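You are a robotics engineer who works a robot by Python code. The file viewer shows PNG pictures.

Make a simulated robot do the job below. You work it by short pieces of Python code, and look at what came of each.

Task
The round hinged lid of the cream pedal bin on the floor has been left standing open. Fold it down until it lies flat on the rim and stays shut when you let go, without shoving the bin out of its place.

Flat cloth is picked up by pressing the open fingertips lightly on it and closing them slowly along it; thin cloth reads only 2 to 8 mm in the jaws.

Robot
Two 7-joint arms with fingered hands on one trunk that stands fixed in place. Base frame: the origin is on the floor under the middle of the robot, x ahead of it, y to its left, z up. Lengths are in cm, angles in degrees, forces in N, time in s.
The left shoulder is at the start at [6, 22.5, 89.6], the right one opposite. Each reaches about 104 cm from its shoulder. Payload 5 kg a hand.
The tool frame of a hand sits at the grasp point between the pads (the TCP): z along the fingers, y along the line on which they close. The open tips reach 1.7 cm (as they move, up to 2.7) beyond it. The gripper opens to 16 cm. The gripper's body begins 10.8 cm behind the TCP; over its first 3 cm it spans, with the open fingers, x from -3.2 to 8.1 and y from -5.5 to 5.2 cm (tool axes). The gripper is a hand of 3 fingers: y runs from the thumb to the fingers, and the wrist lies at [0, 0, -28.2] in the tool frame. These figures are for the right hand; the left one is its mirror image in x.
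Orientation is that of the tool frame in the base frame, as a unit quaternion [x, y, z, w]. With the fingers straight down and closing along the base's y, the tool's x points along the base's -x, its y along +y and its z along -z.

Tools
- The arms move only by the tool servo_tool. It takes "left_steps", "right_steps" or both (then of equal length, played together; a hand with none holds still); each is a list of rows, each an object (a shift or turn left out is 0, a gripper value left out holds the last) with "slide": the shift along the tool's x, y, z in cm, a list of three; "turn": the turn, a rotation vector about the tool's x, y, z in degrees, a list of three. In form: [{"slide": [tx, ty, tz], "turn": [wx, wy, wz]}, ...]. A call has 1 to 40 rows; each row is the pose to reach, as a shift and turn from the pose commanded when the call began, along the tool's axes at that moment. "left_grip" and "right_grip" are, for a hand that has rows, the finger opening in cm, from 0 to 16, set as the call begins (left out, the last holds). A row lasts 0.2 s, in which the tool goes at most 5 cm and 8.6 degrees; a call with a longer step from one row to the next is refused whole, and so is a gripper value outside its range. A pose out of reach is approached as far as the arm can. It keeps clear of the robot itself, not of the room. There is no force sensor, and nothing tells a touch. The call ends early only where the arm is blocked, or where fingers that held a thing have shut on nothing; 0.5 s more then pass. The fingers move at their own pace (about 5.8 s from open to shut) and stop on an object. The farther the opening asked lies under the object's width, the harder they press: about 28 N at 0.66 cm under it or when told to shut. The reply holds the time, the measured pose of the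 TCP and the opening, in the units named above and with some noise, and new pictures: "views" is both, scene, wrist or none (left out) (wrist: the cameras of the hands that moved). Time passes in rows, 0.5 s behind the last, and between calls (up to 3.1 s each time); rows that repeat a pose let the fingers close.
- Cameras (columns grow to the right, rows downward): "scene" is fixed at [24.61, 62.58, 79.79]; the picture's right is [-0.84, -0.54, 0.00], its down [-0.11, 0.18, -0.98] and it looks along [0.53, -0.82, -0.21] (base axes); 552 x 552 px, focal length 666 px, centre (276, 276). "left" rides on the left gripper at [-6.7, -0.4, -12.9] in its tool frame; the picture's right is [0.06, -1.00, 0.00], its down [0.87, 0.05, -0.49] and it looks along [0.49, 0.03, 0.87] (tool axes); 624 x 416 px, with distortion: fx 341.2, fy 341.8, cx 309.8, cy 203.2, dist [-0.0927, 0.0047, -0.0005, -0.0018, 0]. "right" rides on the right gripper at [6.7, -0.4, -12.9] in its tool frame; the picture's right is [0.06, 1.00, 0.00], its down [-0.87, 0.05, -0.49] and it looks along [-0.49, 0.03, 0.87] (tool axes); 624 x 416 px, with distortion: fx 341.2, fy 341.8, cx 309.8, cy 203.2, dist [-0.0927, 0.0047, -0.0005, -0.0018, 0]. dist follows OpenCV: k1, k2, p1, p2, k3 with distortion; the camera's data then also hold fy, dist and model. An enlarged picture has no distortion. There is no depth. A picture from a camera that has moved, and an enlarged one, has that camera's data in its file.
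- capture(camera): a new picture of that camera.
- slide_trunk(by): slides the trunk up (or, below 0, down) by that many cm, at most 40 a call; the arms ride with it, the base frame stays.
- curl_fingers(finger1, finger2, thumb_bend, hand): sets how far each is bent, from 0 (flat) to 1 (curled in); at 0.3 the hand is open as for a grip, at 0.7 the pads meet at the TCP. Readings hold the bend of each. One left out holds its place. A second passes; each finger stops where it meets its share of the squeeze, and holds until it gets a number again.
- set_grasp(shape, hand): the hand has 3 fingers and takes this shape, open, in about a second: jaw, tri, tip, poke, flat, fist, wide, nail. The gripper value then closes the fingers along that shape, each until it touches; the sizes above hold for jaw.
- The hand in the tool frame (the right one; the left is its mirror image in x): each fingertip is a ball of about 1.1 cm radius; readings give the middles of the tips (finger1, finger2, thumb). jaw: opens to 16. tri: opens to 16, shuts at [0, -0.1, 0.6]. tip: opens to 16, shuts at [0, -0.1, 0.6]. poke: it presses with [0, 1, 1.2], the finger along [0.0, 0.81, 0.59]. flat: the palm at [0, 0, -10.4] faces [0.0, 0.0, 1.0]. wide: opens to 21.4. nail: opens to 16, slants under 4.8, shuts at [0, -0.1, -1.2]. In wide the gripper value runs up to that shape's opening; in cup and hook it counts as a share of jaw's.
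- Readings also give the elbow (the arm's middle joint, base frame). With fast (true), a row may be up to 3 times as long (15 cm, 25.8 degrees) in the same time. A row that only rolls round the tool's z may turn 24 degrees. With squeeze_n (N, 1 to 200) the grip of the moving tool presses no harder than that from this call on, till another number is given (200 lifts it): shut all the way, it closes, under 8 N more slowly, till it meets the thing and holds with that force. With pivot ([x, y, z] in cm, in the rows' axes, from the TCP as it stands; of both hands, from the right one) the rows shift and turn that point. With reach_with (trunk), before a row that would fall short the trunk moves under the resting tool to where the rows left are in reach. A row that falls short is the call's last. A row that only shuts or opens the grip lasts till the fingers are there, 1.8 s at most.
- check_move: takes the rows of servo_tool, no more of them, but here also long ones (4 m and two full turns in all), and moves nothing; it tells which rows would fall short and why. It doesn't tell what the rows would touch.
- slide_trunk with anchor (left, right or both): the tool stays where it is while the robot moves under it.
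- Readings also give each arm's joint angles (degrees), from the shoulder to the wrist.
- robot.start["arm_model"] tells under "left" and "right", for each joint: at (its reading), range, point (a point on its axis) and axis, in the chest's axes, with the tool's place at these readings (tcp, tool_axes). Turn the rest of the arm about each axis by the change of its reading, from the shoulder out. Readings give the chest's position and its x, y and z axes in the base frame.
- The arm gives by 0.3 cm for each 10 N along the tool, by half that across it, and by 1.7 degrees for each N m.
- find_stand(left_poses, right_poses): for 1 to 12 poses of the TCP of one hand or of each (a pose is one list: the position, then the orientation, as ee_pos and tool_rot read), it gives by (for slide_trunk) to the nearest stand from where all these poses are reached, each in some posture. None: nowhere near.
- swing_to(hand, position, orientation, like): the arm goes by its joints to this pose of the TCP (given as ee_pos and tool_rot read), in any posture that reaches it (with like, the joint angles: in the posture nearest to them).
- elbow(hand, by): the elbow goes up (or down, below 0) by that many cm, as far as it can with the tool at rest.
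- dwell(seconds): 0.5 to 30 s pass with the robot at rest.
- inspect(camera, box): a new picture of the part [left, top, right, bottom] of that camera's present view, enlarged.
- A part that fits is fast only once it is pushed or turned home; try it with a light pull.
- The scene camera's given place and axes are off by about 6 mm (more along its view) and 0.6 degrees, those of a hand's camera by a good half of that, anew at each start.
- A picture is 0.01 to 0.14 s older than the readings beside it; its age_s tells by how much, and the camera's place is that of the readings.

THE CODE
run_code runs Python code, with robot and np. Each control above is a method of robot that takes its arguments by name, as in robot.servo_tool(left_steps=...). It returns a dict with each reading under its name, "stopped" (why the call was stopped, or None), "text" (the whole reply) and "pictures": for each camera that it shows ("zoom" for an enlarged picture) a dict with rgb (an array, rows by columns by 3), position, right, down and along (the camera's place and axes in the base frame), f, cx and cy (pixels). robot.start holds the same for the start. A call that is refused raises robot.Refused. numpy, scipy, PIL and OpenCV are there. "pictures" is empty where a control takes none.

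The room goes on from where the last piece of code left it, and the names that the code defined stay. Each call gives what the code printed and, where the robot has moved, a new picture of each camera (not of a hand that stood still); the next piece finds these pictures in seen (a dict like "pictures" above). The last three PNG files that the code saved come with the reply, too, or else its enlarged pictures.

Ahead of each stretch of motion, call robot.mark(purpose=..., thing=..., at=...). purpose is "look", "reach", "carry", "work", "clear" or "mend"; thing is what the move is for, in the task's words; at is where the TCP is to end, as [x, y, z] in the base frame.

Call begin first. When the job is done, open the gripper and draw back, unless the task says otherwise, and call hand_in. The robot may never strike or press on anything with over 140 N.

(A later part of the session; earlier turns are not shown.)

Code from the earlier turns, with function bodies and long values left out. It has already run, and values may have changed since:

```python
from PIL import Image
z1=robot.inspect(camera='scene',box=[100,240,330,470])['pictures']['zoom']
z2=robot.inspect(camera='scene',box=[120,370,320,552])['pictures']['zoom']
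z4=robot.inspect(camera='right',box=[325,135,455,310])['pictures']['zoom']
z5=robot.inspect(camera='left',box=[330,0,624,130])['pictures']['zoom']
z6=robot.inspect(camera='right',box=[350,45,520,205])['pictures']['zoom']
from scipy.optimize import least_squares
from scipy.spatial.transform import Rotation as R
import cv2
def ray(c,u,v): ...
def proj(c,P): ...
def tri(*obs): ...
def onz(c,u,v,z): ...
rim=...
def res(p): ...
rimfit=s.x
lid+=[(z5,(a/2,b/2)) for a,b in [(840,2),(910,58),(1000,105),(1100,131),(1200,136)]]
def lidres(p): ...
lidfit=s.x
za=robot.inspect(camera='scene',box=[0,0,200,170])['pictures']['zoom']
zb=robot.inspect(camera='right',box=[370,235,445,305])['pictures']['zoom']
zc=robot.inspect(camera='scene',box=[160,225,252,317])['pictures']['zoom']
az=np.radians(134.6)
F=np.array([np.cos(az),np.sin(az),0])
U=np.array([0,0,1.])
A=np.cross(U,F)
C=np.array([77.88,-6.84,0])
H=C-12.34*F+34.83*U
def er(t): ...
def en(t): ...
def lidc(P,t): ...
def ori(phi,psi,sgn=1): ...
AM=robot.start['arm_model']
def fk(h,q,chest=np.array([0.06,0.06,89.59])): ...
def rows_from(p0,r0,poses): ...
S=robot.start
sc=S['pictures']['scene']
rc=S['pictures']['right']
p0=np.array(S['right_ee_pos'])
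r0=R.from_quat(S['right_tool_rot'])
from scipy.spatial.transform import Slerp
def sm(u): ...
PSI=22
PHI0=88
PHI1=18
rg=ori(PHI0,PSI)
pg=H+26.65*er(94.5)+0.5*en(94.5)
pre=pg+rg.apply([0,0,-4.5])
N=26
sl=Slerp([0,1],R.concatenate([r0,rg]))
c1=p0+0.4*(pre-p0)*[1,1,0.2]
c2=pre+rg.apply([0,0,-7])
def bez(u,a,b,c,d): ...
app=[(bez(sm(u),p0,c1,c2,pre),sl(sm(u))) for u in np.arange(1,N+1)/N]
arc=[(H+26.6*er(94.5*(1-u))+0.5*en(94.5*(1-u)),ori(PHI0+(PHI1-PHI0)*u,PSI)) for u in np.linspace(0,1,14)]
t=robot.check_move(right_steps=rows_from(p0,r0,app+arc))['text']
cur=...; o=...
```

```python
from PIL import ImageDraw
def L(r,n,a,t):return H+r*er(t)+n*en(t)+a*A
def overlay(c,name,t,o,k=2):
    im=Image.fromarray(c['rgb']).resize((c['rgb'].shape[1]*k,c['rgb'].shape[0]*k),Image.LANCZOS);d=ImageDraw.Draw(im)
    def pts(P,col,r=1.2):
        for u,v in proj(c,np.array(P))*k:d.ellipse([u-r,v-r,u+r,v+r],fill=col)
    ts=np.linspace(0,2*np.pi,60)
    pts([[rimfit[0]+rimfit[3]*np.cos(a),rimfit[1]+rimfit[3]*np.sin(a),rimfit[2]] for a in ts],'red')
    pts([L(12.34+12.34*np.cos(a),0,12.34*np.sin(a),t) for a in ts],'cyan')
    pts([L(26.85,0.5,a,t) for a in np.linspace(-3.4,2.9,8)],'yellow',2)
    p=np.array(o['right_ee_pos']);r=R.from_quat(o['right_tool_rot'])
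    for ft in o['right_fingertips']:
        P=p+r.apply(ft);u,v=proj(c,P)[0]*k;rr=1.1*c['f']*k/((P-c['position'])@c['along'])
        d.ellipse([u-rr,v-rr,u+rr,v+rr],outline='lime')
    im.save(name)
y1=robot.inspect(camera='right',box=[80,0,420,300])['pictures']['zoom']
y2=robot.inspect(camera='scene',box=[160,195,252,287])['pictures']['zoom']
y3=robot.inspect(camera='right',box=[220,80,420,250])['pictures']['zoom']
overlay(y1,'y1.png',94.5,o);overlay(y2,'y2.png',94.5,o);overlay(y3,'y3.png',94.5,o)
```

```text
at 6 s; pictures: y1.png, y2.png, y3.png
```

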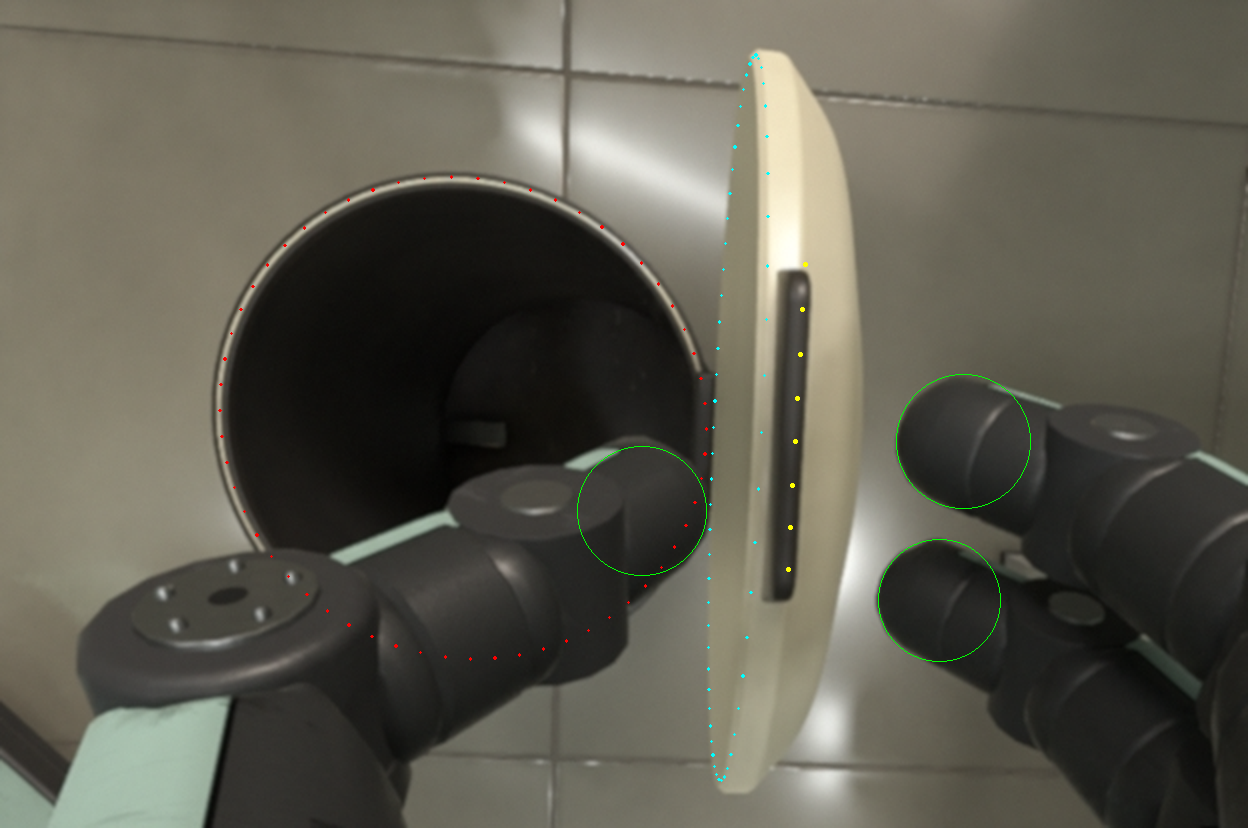

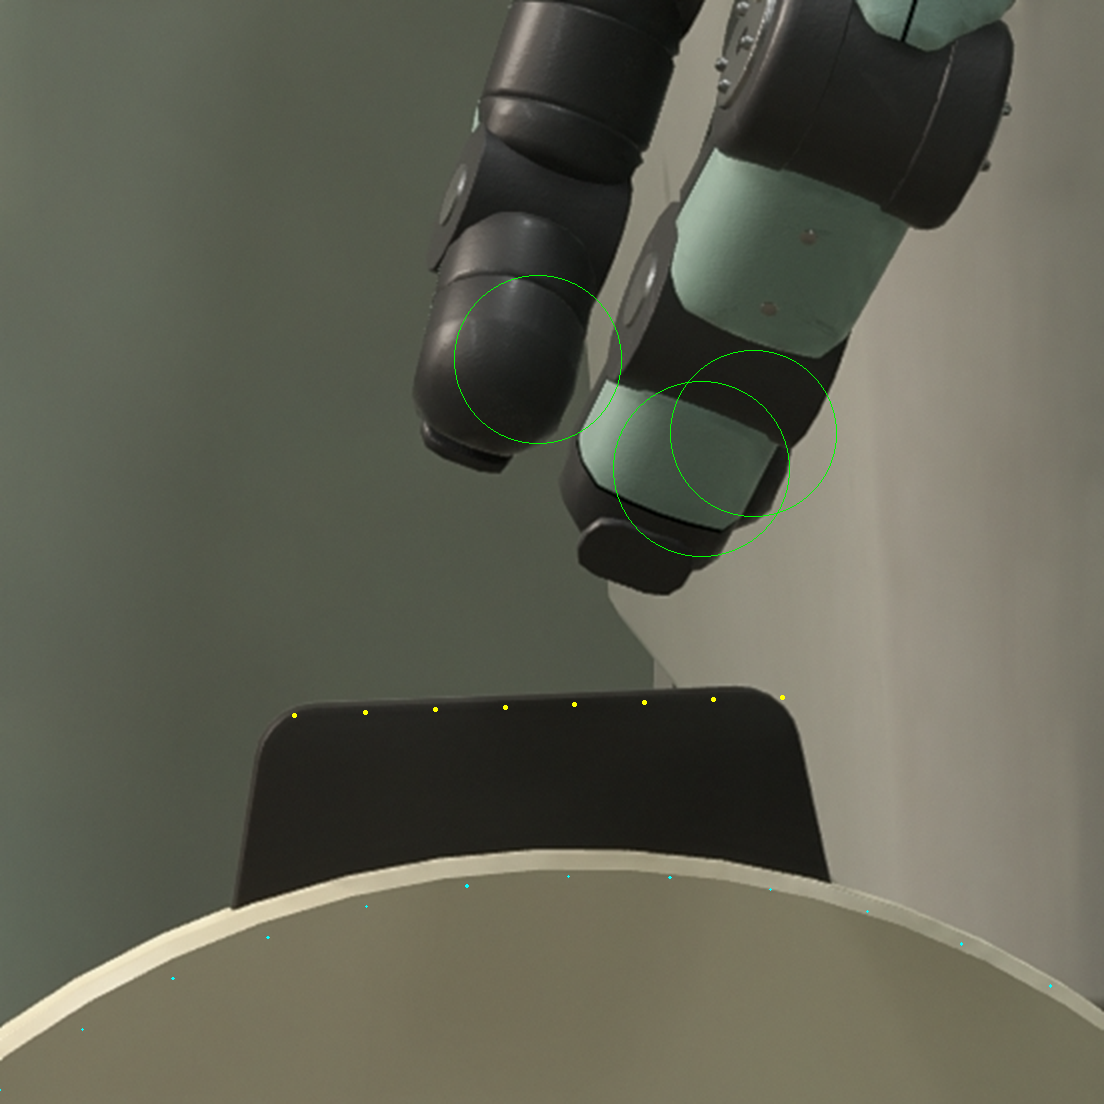

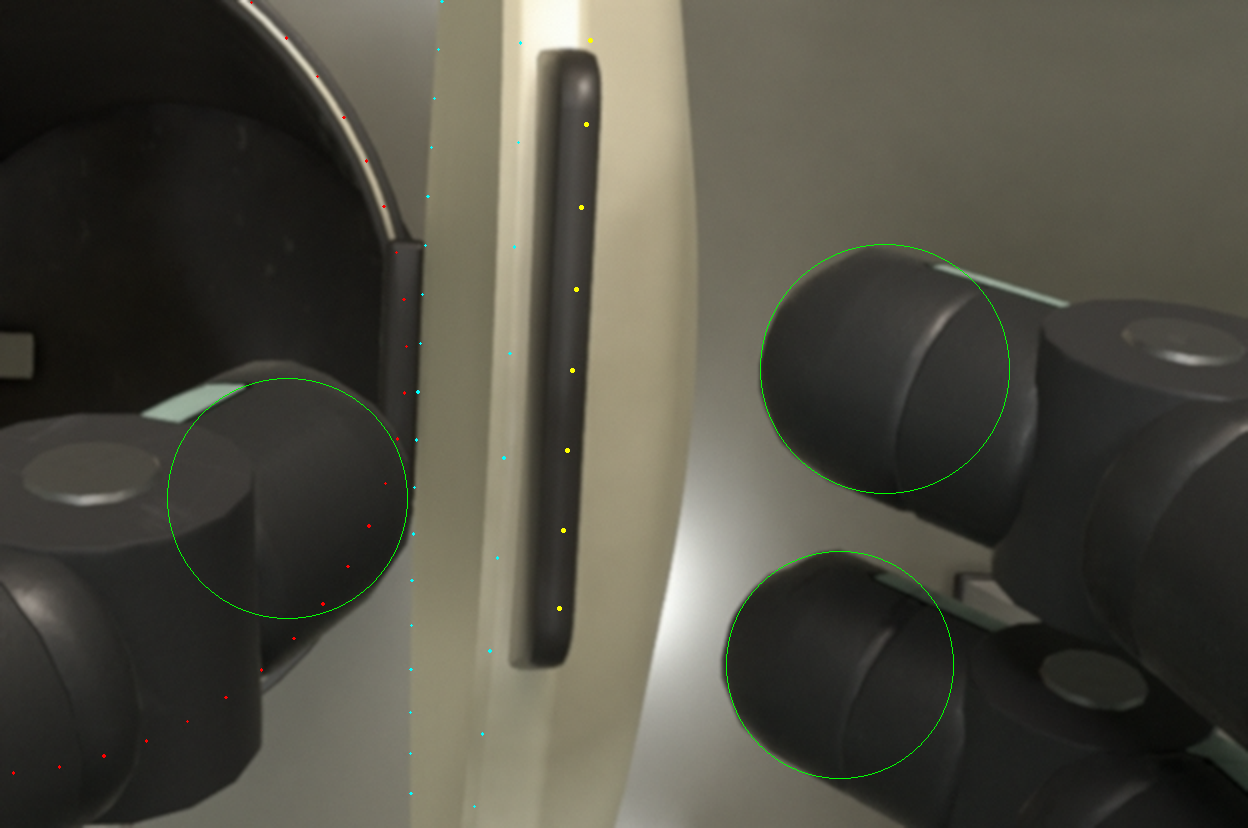

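```python
def adj(c,e):
    B=np.stack([c['right'],c['down'],c['along']],1);B2=B@R.from_rotvec(np.radians(e[3:])).as_matrix()
    d=dict(c);d['position']=c['position']+B@e[:3];d['right'],d['down'],d['along']=B2.T;return d
kind={id(z1):0,id(z2):0,id(za):0,id(zc):0,id(y2):0,id(sc):0,id(z4):1,id(z6):1,id(y1):1,id(y3):1,id(zb):1,id(rc):1,id(z5):2}
rim2=rim+[(y1,(a/2,b/2)) for a,b in [(220,410),(232,333),(290,237),(373,192),(451,179),(555,201),(640,263),(694,353),(257,535),(227,462)]]
lid2=lid+[(y1,(a/2,b/2)) for a,b in [(751,53),(735,140),(719,320),(708,640),(718,785),(758,140),(755,320),(749,520),(741,640)]]
def tipw(o,h,i):return np.array(o[h+'_ee_pos'])+R.from_quat(o[h+'_tool_rot']).apply(o[h+'_fingertips'][i])
known=[(y2,tipw(o,'right',0),(498/2,374/2)),(za,tipw(S,'left',2),(972/2,762/2)),(za,tipw(S,'left',1),(238/2,779/2)),
 (y3,tipw(o,'right',0),(886/2,372/2)),(y3,tipw(o,'right',1),(837/2,666/2))]
def dist_circle(c,u,v,c0,n,r):
    a=np.cross([0,0,1],n);a/=np.linalg.norm(a);b=np.cross(n,a)
    t=np.linspace(0,2*np.pi,720);P=c0+r*(np.outer(np.cos(t),a)+np.outer(np.sin(t),b))
    q=proj(c,P);dd=np.linalg.norm(q-[u,v],axis=1);i=dd.argmin();tg=q[(i+1)%719]-q[i-1 if i else -2];tg/=np.linalg.norm(tg)
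    w=np.array([u,v])-q[i];return (tg[0]*w[1]-tg[1]*w[0])/c['f']*((P[i]-c['position'])@c['along'])
def allres(p):
    E=p[10:28].reshape(3,6);cam=lambda c:adj(c,E[kind[id(c)]])
    out=[(np.linalg.norm(onz(cam(c),u,v,p[2])[:2]-p[:2])-p[3])/0.08 for c,(u,v) in rim2]
    a,e=np.radians(p[7:9]);n=np.array([np.cos(a)*np.cos(e),np.sin(a)*np.cos(e),np.sin(e)])
    out+=[dist_circle(cam(c),u,v,p[4:7],n,p[9])/0.1 for c,(u,v) in lid2]
    for c,P,uv in known:
        out+=list((proj(cam(c),P)[0]-uv)/c['f']*((P-c['position'])@c['along'])/0.1)
    out+=list((E/np.array([[.5,.5,.8,.5,.5,.5],[.25]*3+[.3]*3,[.25]*3+[.3]*3])).ravel())
    return out
s=least_squares(allres,np.r_[rimfit,lidfit,np.zeros(18)],loss='soft_l1')
print(np.round(s.x[:10],2));E=s.x[10:].reshape(3,6);print(E.round(2),np.sqrt(np.mean(s.fun**2)))
cam=lambda c:adj(c,E[kind[id(c)]])
for nm,ob in [('tabL',((cam(zc),283/2,352/2),(cam(zb),745/2,735/2),(cam(y3),581/2,66/2))),('tabR',((cam(zc),783/2,338/2),(cam(zb),425/2,400/2),(cam(y3),551/2,645/2)))]:
    P,e=tri(*ob);print(nm,P.round(2),e,lidc(P,94.5))
def onlid(c,u,v,n,t):
    o_,d=ray(c,u,v);return o_+d*((H+n*en(t)-o_)@en(t))/(d@en(t))
print('tab top',lidc(onlid(cam(zc),530/2,335/2,0.5,94.5),94.5),'lid edge',lidc(onlid(cam(zc),560/2,490/2,0.2,94.5),94.5))
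```

```text
[ 77.8   -7.02  34.74  11.91  87.06 -16.32  47.46 134.92   4.02  12.27]
[[ 0.2   0.54  0.31  0.43  0.13 -0.02]
 [-0.01 -0.01  0.01 -0.1   0.01 -0.12]
 [ 0.19 -0.18  0.12  0.04  0.07 -0.04]] 0.6719331097638718
tabL [ 90.47 -15.28  61.73] [0.08, 0.1, 0.04] [27.02  0.39 -3.04]
tabR [ 85.92 -19.72  61.78] [0.04, 0.04, 0.03] [27.06  0.36  3.32]
tab top [27.18  0.5   0.09] lid edge [25.19  0.2   0.39]
at 6 s; pictures: none, as the robot has not moved
```

```python
rimfit=s.x[:4].copy()
az=np.radians(134.85);F=np.array([np.cos(az),np.sin(az),0]);A=np.cross(U,F)
C=np.array([77.8,-7.02,0]);H=C-12.41*F+35.05*U;T0=94.0
print(lidc([90.47,-15.28,61.73],T0),lidc([85.92,-19.72,61.78],T0))
rg=ori(PHI0,PSI);pg=L(26.55,0.33,0.2,T0)
sl=Slerp([0,1],R.concatenate([cur[1],rg]))
ps=[(cur[0]+(pg-cur[0])*sm(u),sl(sm(u))) for u in np.arange(1,7)/6]
robot.mark(purpose='reach',thing='lid of the pedal bin',at=pg.round(1).tolist())
o=robot.servo_tool(right_steps=rows_from(*cur,ps),right_grip=1.6);cur=ps[-1]
print(o['stopped'],o['right_ee_pos'],pg,[lidc(tipw(o,'right',i),T0) for i in range(3)])
if o['stopped'] is None and np.linalg.norm(np.array(o['right_ee_pos'])-pg)<0.35:
    o=robot.servo_tool(right_steps=[{}]*2,right_grip=0,squeeze_n=5)
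    print(o['text']);print([lidc(tipw(o,'right',i),T0) for i in range(3)])
def around(camn,P,half):
    c=robot.capture(camera=camn)['pictures'][camn];u,v=proj(c,P)[0];hh,w=c['rgb'].shape[:2]
    u=np.clip(u,half,w-half);v=np.clip(v,half,hh-half)
    z=robot.inspect(camera=camn,box=[int(u-half),int(v-half),int(u+half),int(v+half)])['pictures']['zoom']
    return adj(z,E[['scene','right','left'].index(camn)])
overlay(around('scene',pg,46),'y1.png',T0,o);overlay(around('right',pg,100),'y2.png',T0,o)
```

```text
[26.78  0.51 -3.16] [26.83  0.45  3.2 ]
None [87.86, -17.6, 61.65] [ 87.9487203  -17.50558459  61.5123059 ] [array([26.94,  2.07, -1.23]), array([25.7 ,  2.22,  1.55]), array([26.14, -1.66,  0.17])]
t: 8.7
left_ee_pos: [71.82, 16.59, 79.67]
left_tool_rot: [0.0, 1.0, 0.0, 0.0]
left_opening: 15.99
left_shape: jaw
left_bend: [0.3, 0.3, 0.3]
left_fingertips: [[-1.55, 9.18, 0.65], [1.56, 9.1, 0.63], [0.04, -9.22, 0.61]]
left_joint angles: [-21.6, 49.6, -23.2, 62.8, -27.5, 85.6, 71.7]
left_elbow: [37.34, 20.31, 115.0]
right_ee_pos: [87.87, -17.61, 61.66]
right_tool_rot: [0.907, 0.375, 0.185, -0.055]
right_opening: 0.0
right_shape: jaw
right_bend: [0.7, 0.7, 0.7]
right_fingertips: [[1.54, 1.09, 0.62], [-1.56, 1.0, 0.7], [-0.03, -1.27, 0.41]]
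right_joint angles: [-6.4, 74.4, -27.3, 39.3, 9.1, 61.6, 15.0]
right_elbow: [45.55, -22.52, 97.41]
right joints allow a turn about the tool's z of: [170.0, -200.0]
trunk travel left (down, up): [-28.4, 30.6]
chest position: [0.06, 0.06, 89.59]
chest axes: [[1.0, 0.0, -0.0001], [0.0, 1.0, 0.0], [0.0001, 0.0, 1.0]]
[array([26.82,  1.43, -1.32]), array([25.58,  1.46,  1.52]), array([26.17, -0.88,  0.19])]
at 9 s; pictures: scene, right, y1.png, y2.png
```

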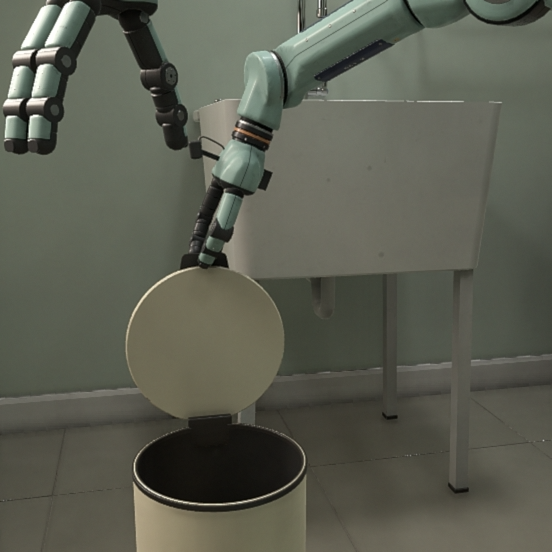

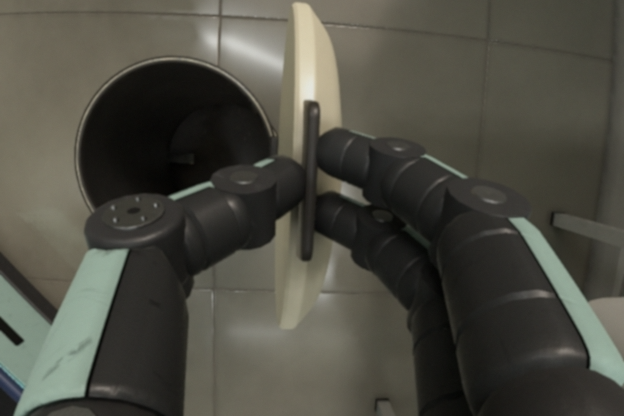

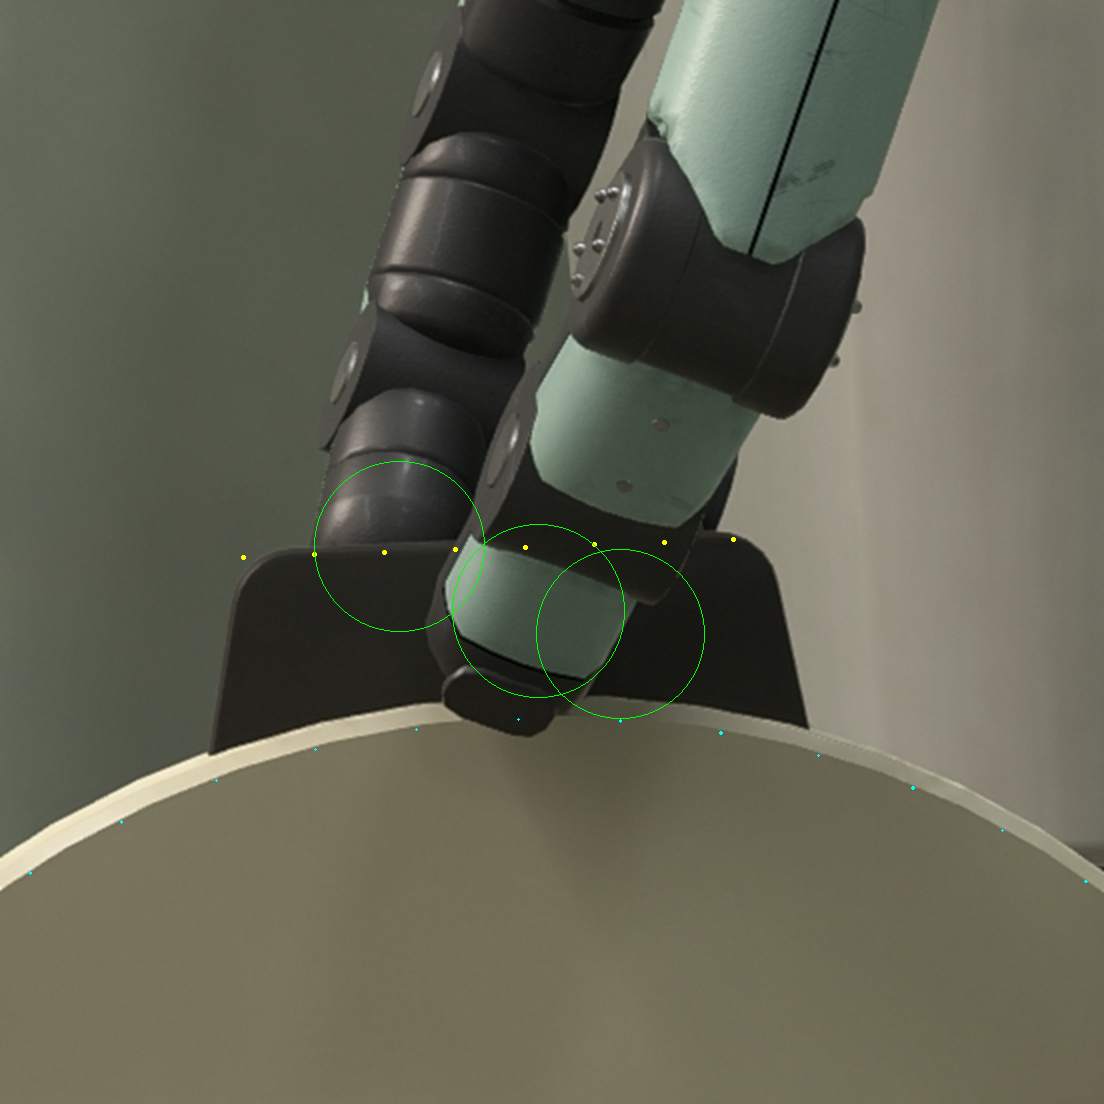

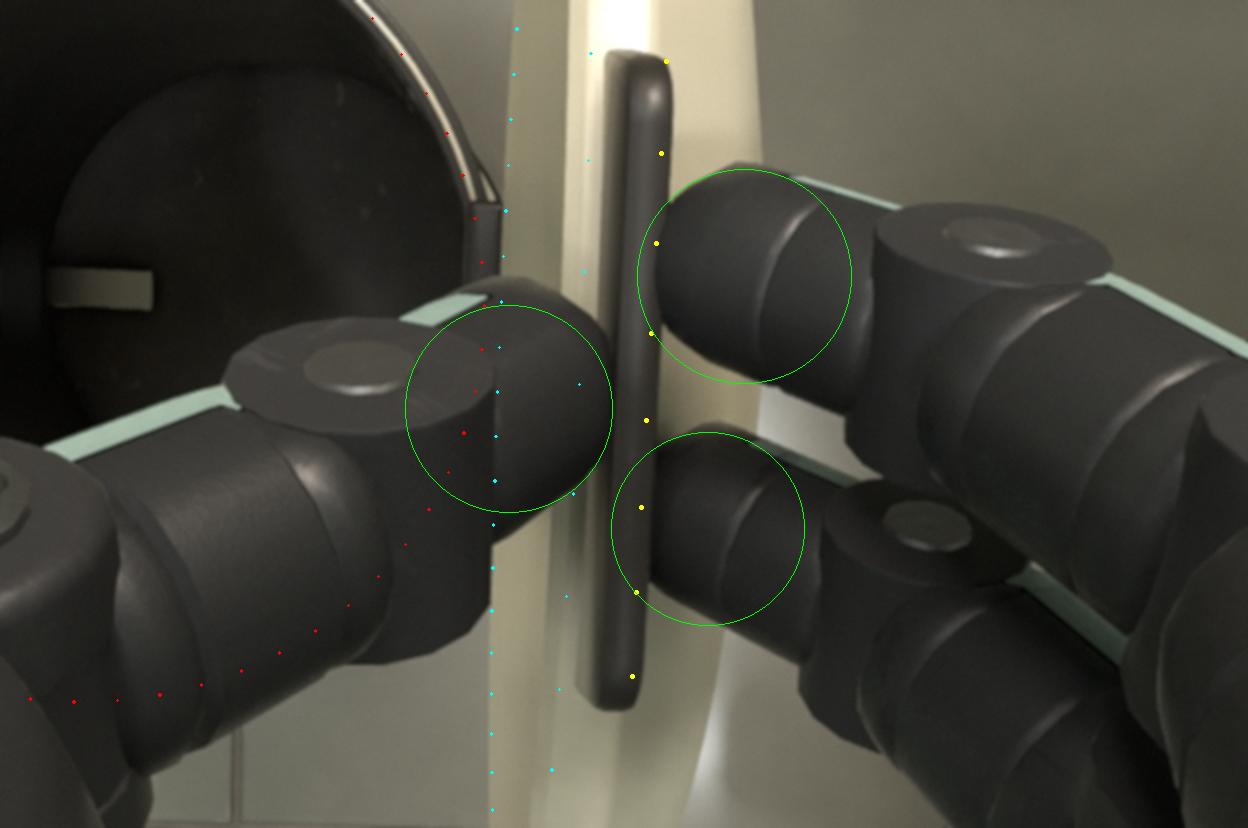

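```python
y2b=robot.inspect(camera='scene',box=[160,195,252,287])['pictures']['zoom']
def g(c):return cv2.GaussianBlur(cv2.cvtColor(c['rgb'],cv2.COLOR_RGB2GRAY).astype(np.float32),(0,0),1.2)
m=np.zeros((552,552),np.uint8);m[340:540,20:160]=1;m[400:540,395:540]=1
w=np.eye(2,3,dtype=np.float32)
print(cv2.findTransformECC(g(y2),g(y2b),w,cv2.MOTION_TRANSLATION,(3,200,1e-7),m,1))
print('px per cm forward',proj(y2,L(25.5,-1,0,T0))-proj(y2,L(25.5,0,0,T0)))
zz=robot.inspect(camera='right',box=[270,125,370,225])['pictures']['zoom']
Image.fromarray(np.clip(zz['rgb']*1.8,0,255).astype(np.uint8)).resize((1248,828),Image.LANCZOS).save('y1.png')
```

```text
(0.9898042332585665, array([[1.       , 0.       , 0.929616 ],
       [0.       , 1.       , 0.6529004]], dtype=float32))
px per cm forward [[4.49604403 4.47634978]]
at 9 s; pictures: y1.png
```

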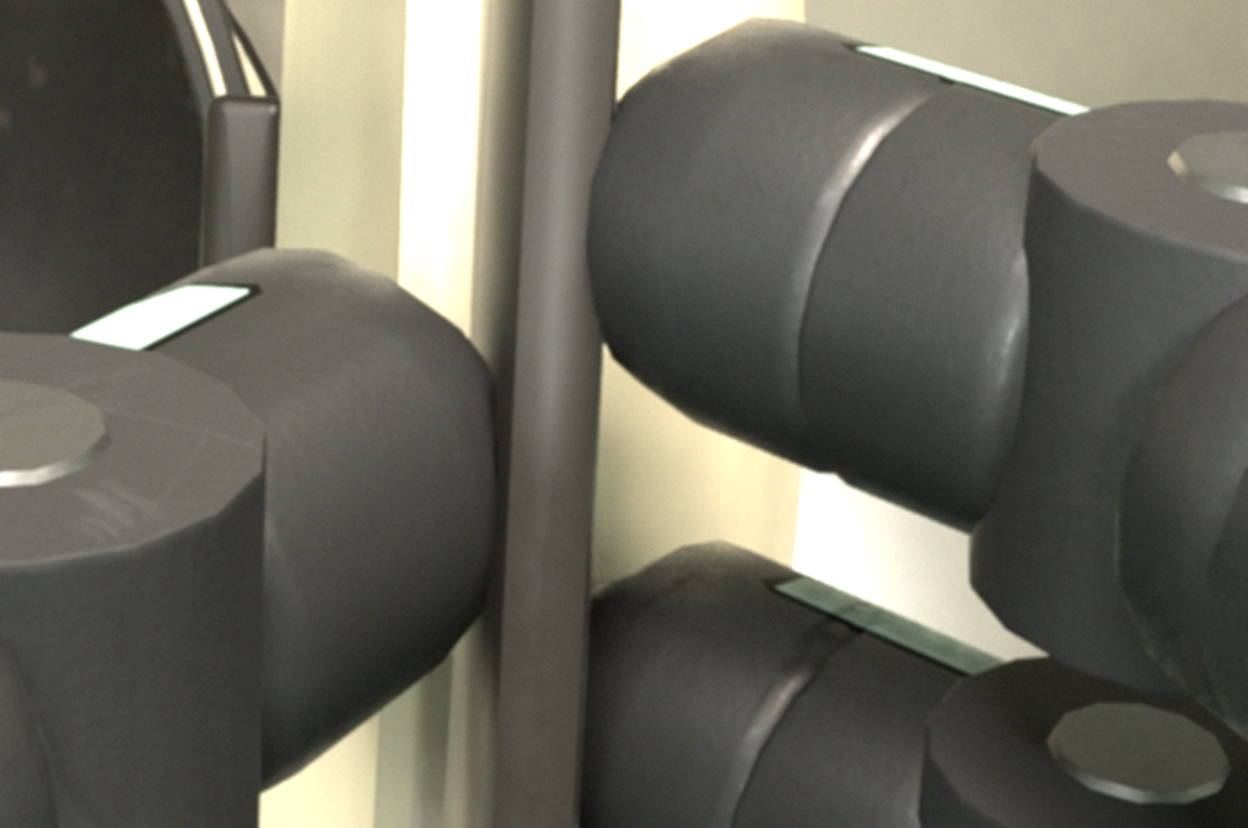

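```python
piv=np.array([0,-0.1,0.55])
G=lidc(pg+rg.apply(piv),T0);print(G)
def pose_at(t,G=G):
    r=ori(PHI1+(PHI0-PHI1)*t/T0,PSI);return L(*G,t)-r.apply(piv),r
def ramp(n,k=3):
    v=np.minimum(1,np.minimum(np.arange(1,n+1),np.arange(n,0,-1))/(k+1));return np.cumsum(v)/v.sum()
T1=45
ps=[pose_at(T0+(T1-T0)*u) for u in ramp(15)]
t=robot.check_move(right_steps=rows_from(*cur,ps+[pose_at(x) for x in np.linspace(42,-1,15)]))['text'];print(t)
if t.startswith('every'):
    robot.mark(purpose='work',thing='lid of the pedal bin',at=pose_at(0)[0].round(1).tolist())
    o=robot.servo_tool(right_steps=rows_from(*cur,ps));cur=ps[-1]
    print(o['text']);print(cur[0],[lidc(tipw(o,'right',i),T1) for i in range(3)])
    overlay(around('scene',C+42*U,120),'y1.png',T1,o);overlay(around('right',cur[0],170),'y2.png',T1,o)
    overlay(adj(robot.inspect(camera='left',box=[330,0,624,130])['pictures']['zoom'],E[2]),'y3.png',T1,o)
```

```text
[ 2.603e+01  2.800e-01 -1.000e-02]
every row is in reach
right fingertips at the last pose, as now bent (base frame): [[69.2, 3.7, 36.2], [68.0, 1.0, 35.8], [67.9, 2.9, 33.8]]
t: 12.1
left_ee_pos: [71.8, 16.59, 79.67]
left_tool_rot: [0.0, 1.0, 0.0, 0.0]
left_opening: 15.99
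left_shape: jaw
left_bend: [0.3, 0.3, 0.3]
left_fingertips: [[-1.55, 9.18, 0.65], [1.56, 9.1, 0.63], [0.04, -9.22, 0.61]]
left_joint angles: [-21.6, 49.6, -23.2, 62.8, -27.5, 85.7, 71.7]
left_elbow: [37.04, 20.42, 115.1]
right_ee_pos: [73.34, -3.01, 54.25]
right_tool_rot: [0.833, 0.411, 0.289, 0.232]
right_opening: 0.0
right_shape: jaw
right_bend: [0.7, 0.7, 0.7]
right_fingertips: [[1.44, 0.93, 0.62], [-1.57, 1.13, 0.66], [0.05, -1.39, 0.63]]
right_joint angles: [-51.9, 81.3, -44.2, 97.2, 39.7, -11.5, 44.0]
right_elbow: [32.82, 4.51, 102.75]
right joints allow a turn about the tool's z of: [180.0, -360.0]
trunk travel left (down, up): [-28.4, 30.6]
chest position: [-0.01, 0.05, 89.41]
chest axes: [[1.0, -0.0001, 0.0001], [0.0001, 1.0, 0.0], [-0.0001, 0.0, 1.0]]
[73.40333338 -2.87821407 54.11536719] [array([26.44,  1.49, -1.23]), array([25.27,  1.56,  1.55]), array([26.18, -0.88,  0.05])]
at 12 s; pictures: scene, right, y1.png, y2.png, y3.png
```

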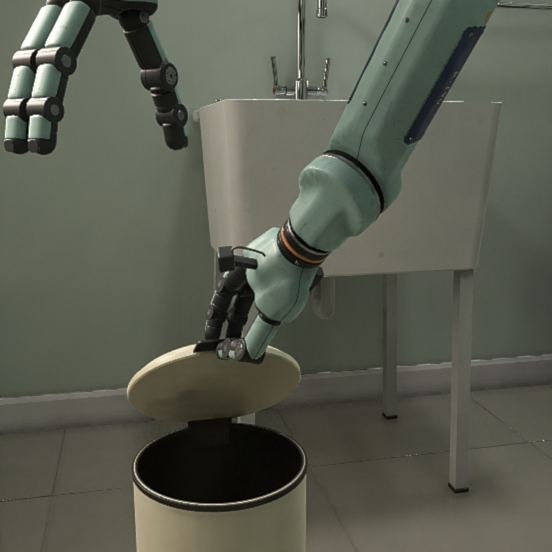

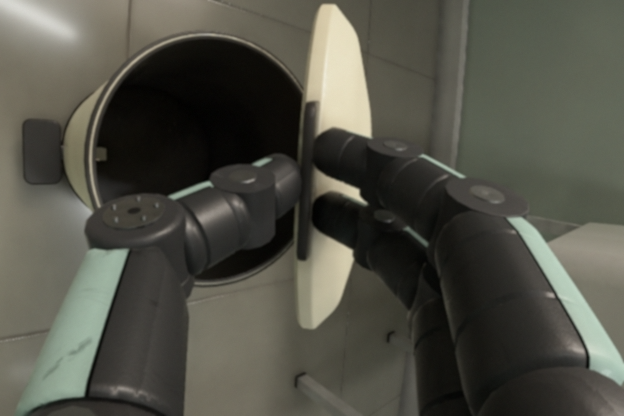

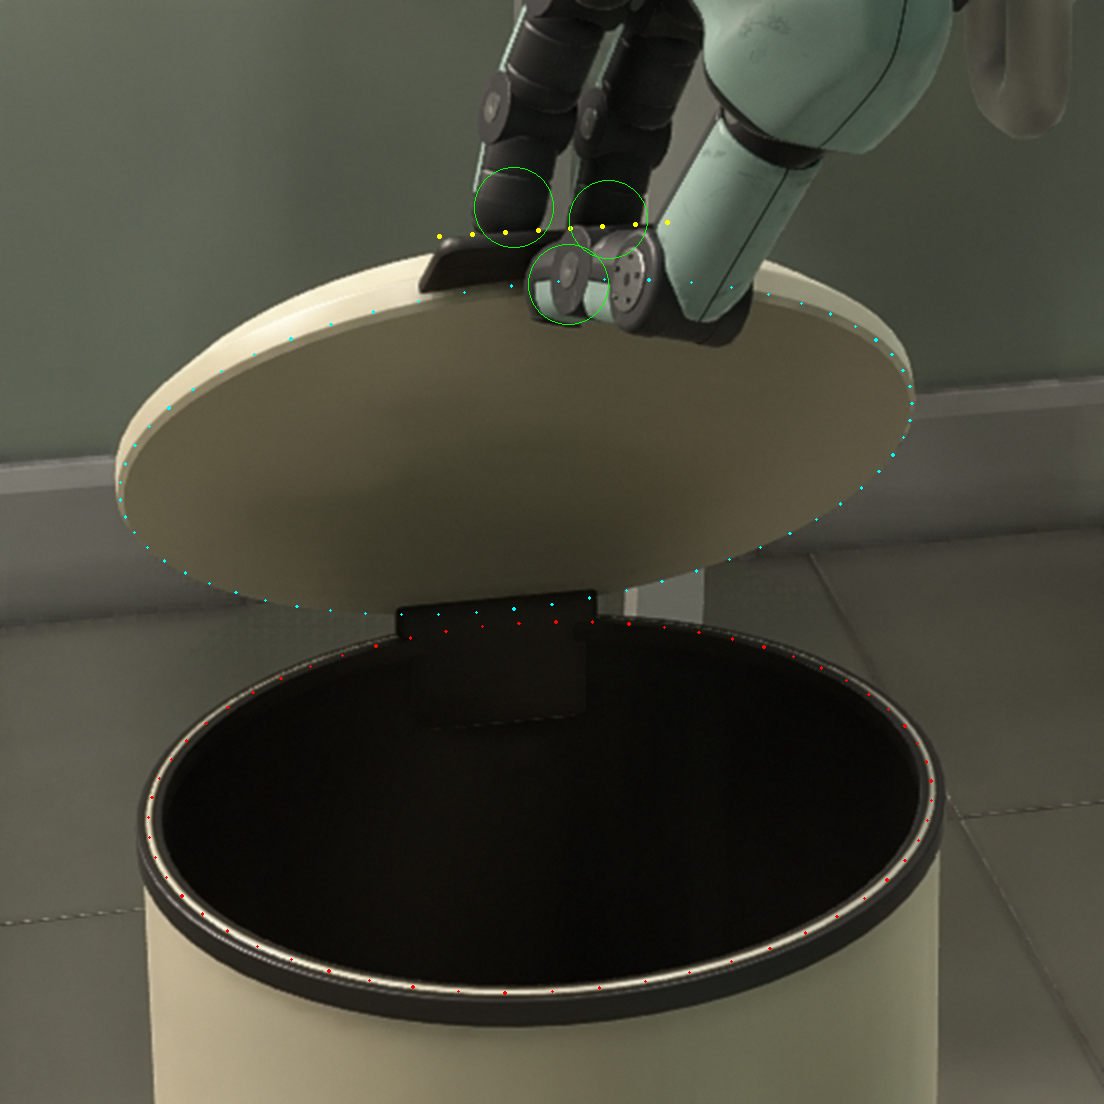

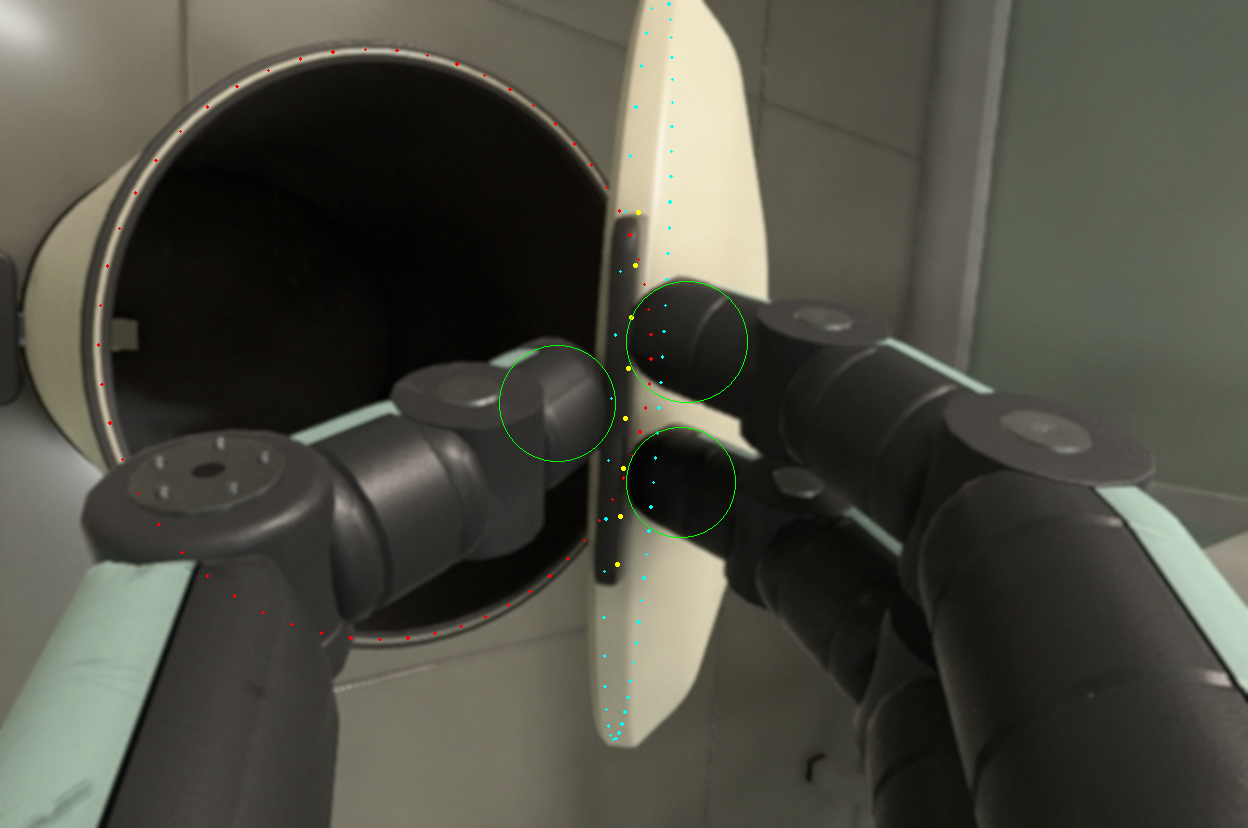

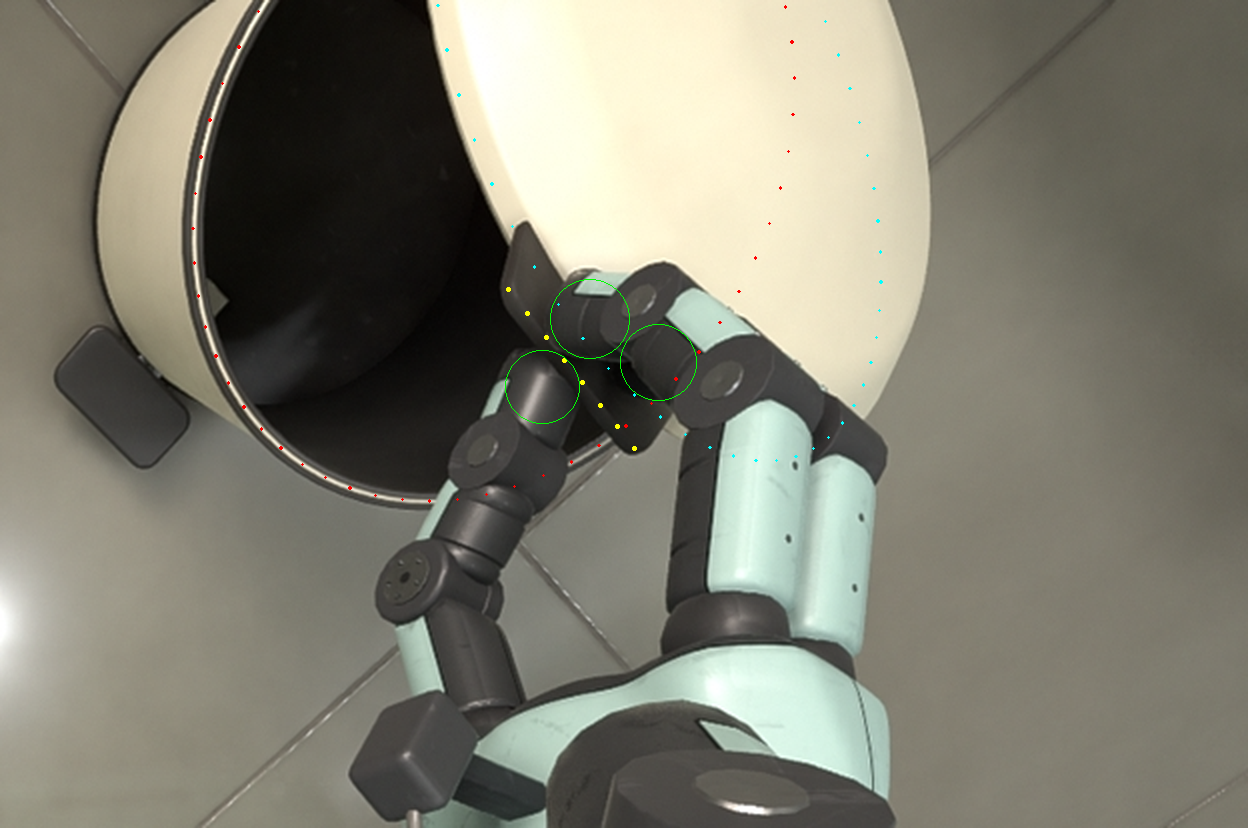

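```python
T2=-0.3
ps=[pose_at(T1+(T2-T1)*u,G+np.array([0.12*u,0,0])) for u in ramp(16,4)]
robot.mark(purpose='work',thing='lid of the pedal bin',at=ps[-1][0].round(1).tolist())
o=robot.servo_tool(right_steps=rows_from(*cur,ps));cur=ps[-1]
print(o['text']);print(cur[0],[lidc(tipw(o,'right',i),0) for i in range(3)])
overlay(around('scene',C+36*U,100),'y1.png',0,o);overlay(around('right',cur[0],170),'y2.png',0,o)
overlay(adj(robot.inspect(camera='left',box=[330,0,624,130])['pictures']['zoom'],E[2]),'y3.png',0,o)
```

```text
t: 18.0
left_ee_pos: [71.77, 16.61, 79.73]
left_tool_rot: [0.0, 1.0, 0.0, 0.0]
left_opening: 15.99
left_shape: jaw
left_bend: [0.3, 0.3, 0.3]
left_fingertips: [[-1.55, 9.18, 0.65], [1.56, 9.1, 0.63], [0.04, -9.22, 0.61]]
left_joint angles: [-21.6, 49.6, -23.2, 62.9, -27.4, 85.5, 71.8]
left_elbow: [37.0, 20.39, 115.23]
right_ee_pos: [67.43, 2.98, 35.79]
right_tool_rot: [0.687, 0.403, 0.362, 0.485]
right_opening: 0.0
right_shape: jaw
right_bend: [0.71, 0.68, 0.7]
right_fingertips: [[1.49, 0.63, 0.57], [-1.44, 1.32, 0.64], [-0.06, -1.63, 0.56]]
right_joint angles: [-31.2, 115.7, -6.1, 61.0, 87.6, -91.3, 14.8]
right_elbow: [35.51, 1.29, 75.74]
right joints allow a turn about the tool's z of: [160.0, -180.0]
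trunk travel left (down, up): [-28.4, 30.6]
chest position: [-0.01, -0.06, 89.5]
chest axes: [[1.0, -0.0001, 0.0005], [0.0001, 1.0, -0.0001], [-0.0005, 0.0001, 1.0]]
[67.64912004  2.90620741 35.44399244] [array([26.64,  1.35, -1.3 ]), array([25.36,  1.68,  1.41]), array([26.76, -0.98,  0.15])]
at 18 s; pictures: scene, right, y1.png, y2.png, y3.png
```

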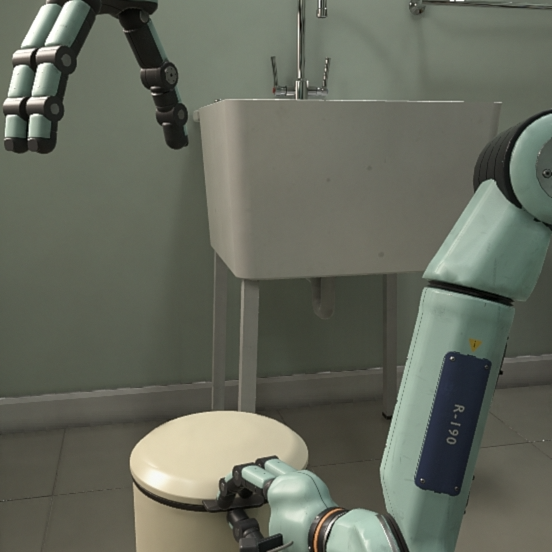

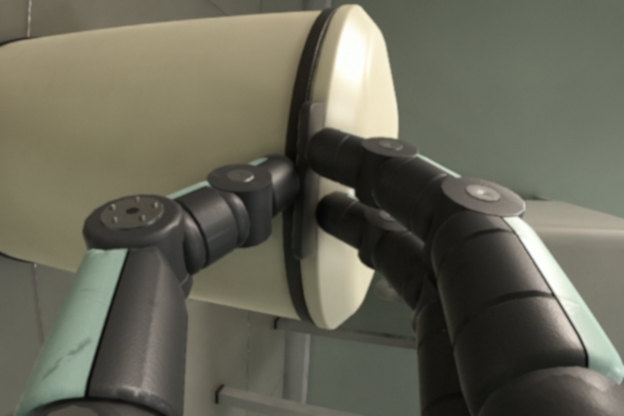

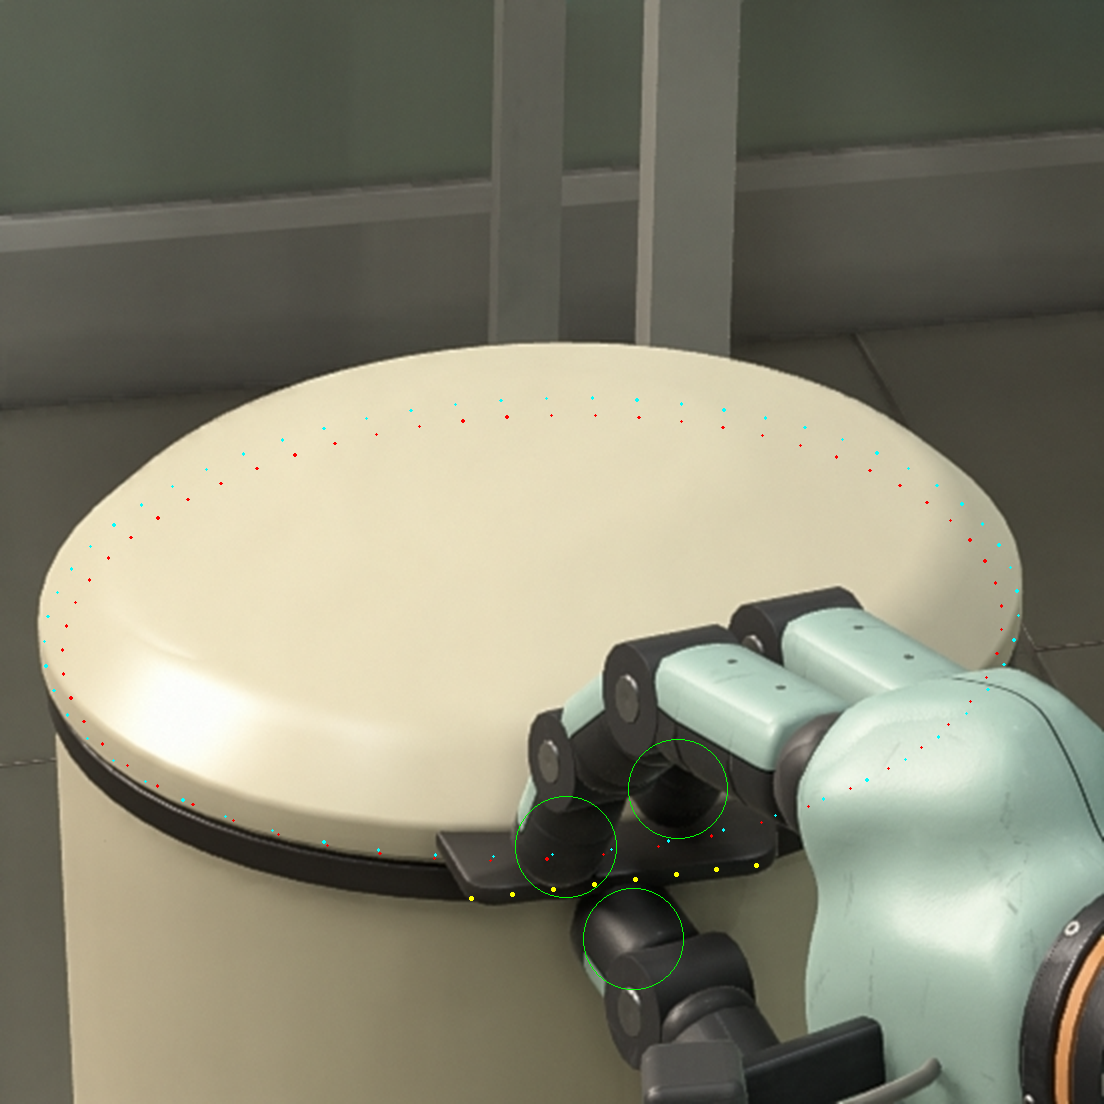

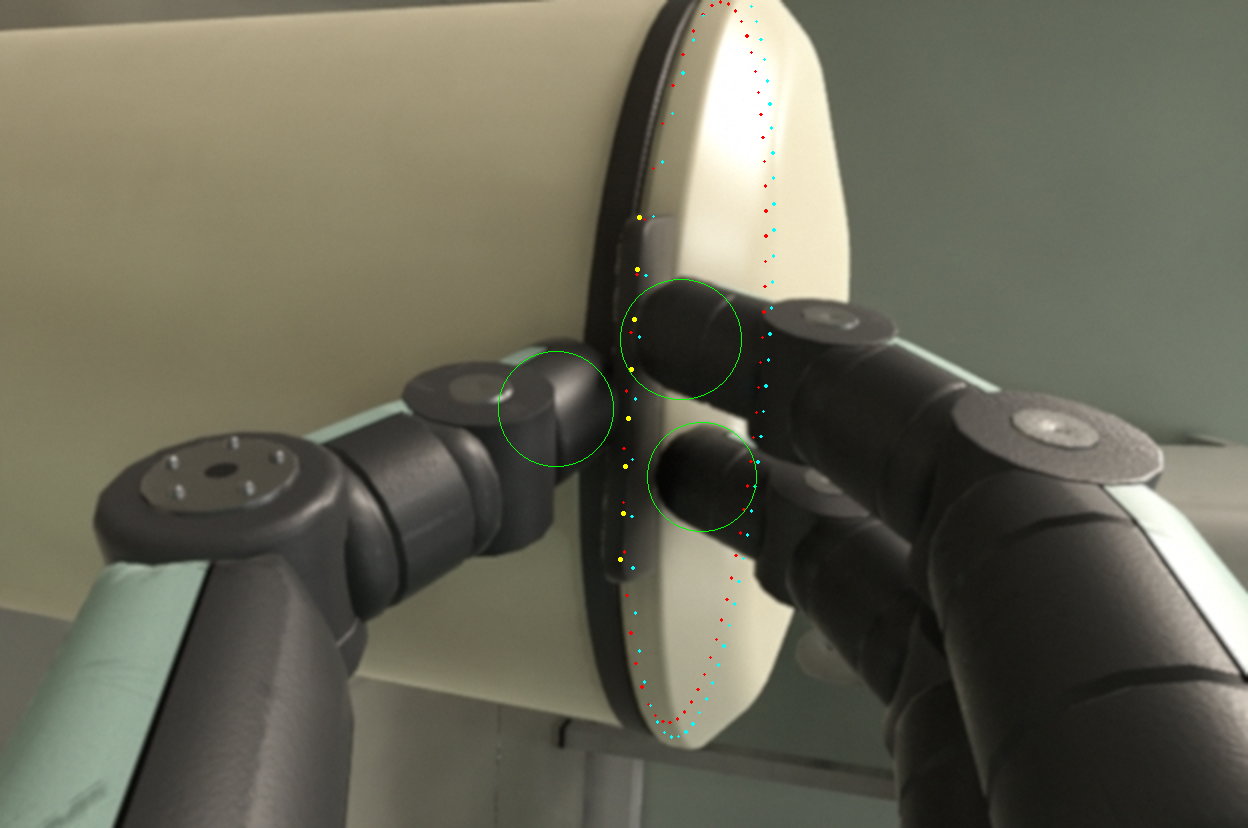

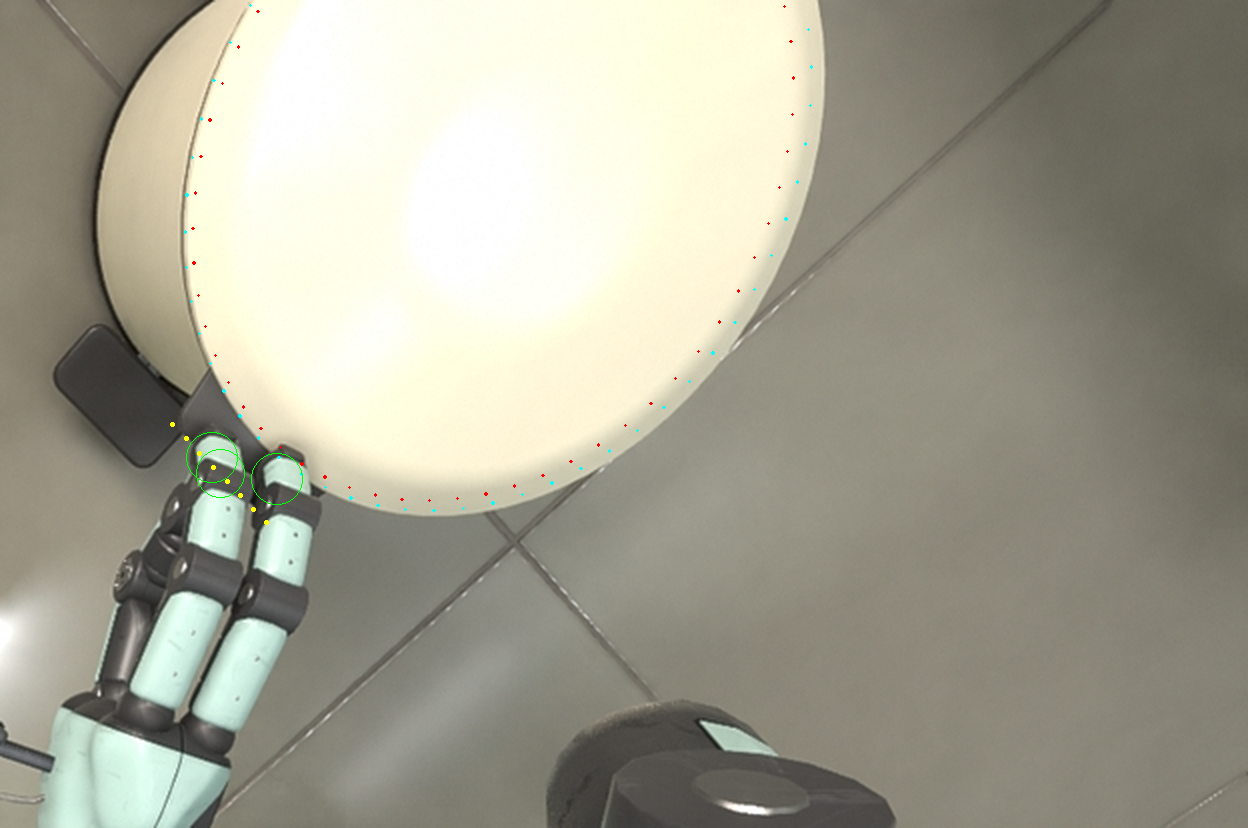

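```python
for n,(cn,b) in enumerate([('right',[250,0,400,130]),('right',[250,235,380,345]),('scene',[125,440,225,530])]):
    zz=robot.inspect(camera=cn,box=b)['pictures']['zoom']
    im=(255*(zz['rgb']/255.)**0.6).astype(np.uint8)
    Image.fromarray(im).resize((im.shape[1]*2,im.shape[0]*2),Image.LANCZOS).save(f'y{n+1}.png')
pe,re_=cur
bk=-re_.apply([0,0,1]);bk[2]=0;bk/=np.linalg.norm(bk)
pend=pe+10*bk+9*U
back=[(pe,re_),(pe+0.1*bk,re_)]+[(bez(sm(u),pe+0.2*bk,pe+6*bk,pe+9*bk+2*U,pend),re_) for u in np.arange(1,13)/12]
print(robot.check_move(right_steps=rows_from(*cur,back))['text'])
print(np.round([lidc(p,0) for p,r in back],1))
```

```text
every row is in reach
right fingertips at the last pose, as now bent (base frame): [[59.7, 7.6, 45.2], [58.7, 4.8, 45.4], [58.6, 6.8, 42.8]]
[[26.6  0.4  0.2]
 [26.7  0.4  0.2]
 [27.1  0.4  0.4]
 [27.9  0.4  0.8]
 [29.1  0.6  1.3]
 [30.4  0.8  1.8]
 [31.8  1.4  2.4]
 [33.   2.3  2.9]
 [34.   3.5  3.3]
 [34.7  4.9  3.6]
 [35.2  6.5  3.9]
 [35.6  7.9  4. ]
 [35.8  9.   4.1]
 [35.8  9.4  4.1]]
at 18 s; pictures: scene, y1.png, y2.png, y3.png
```

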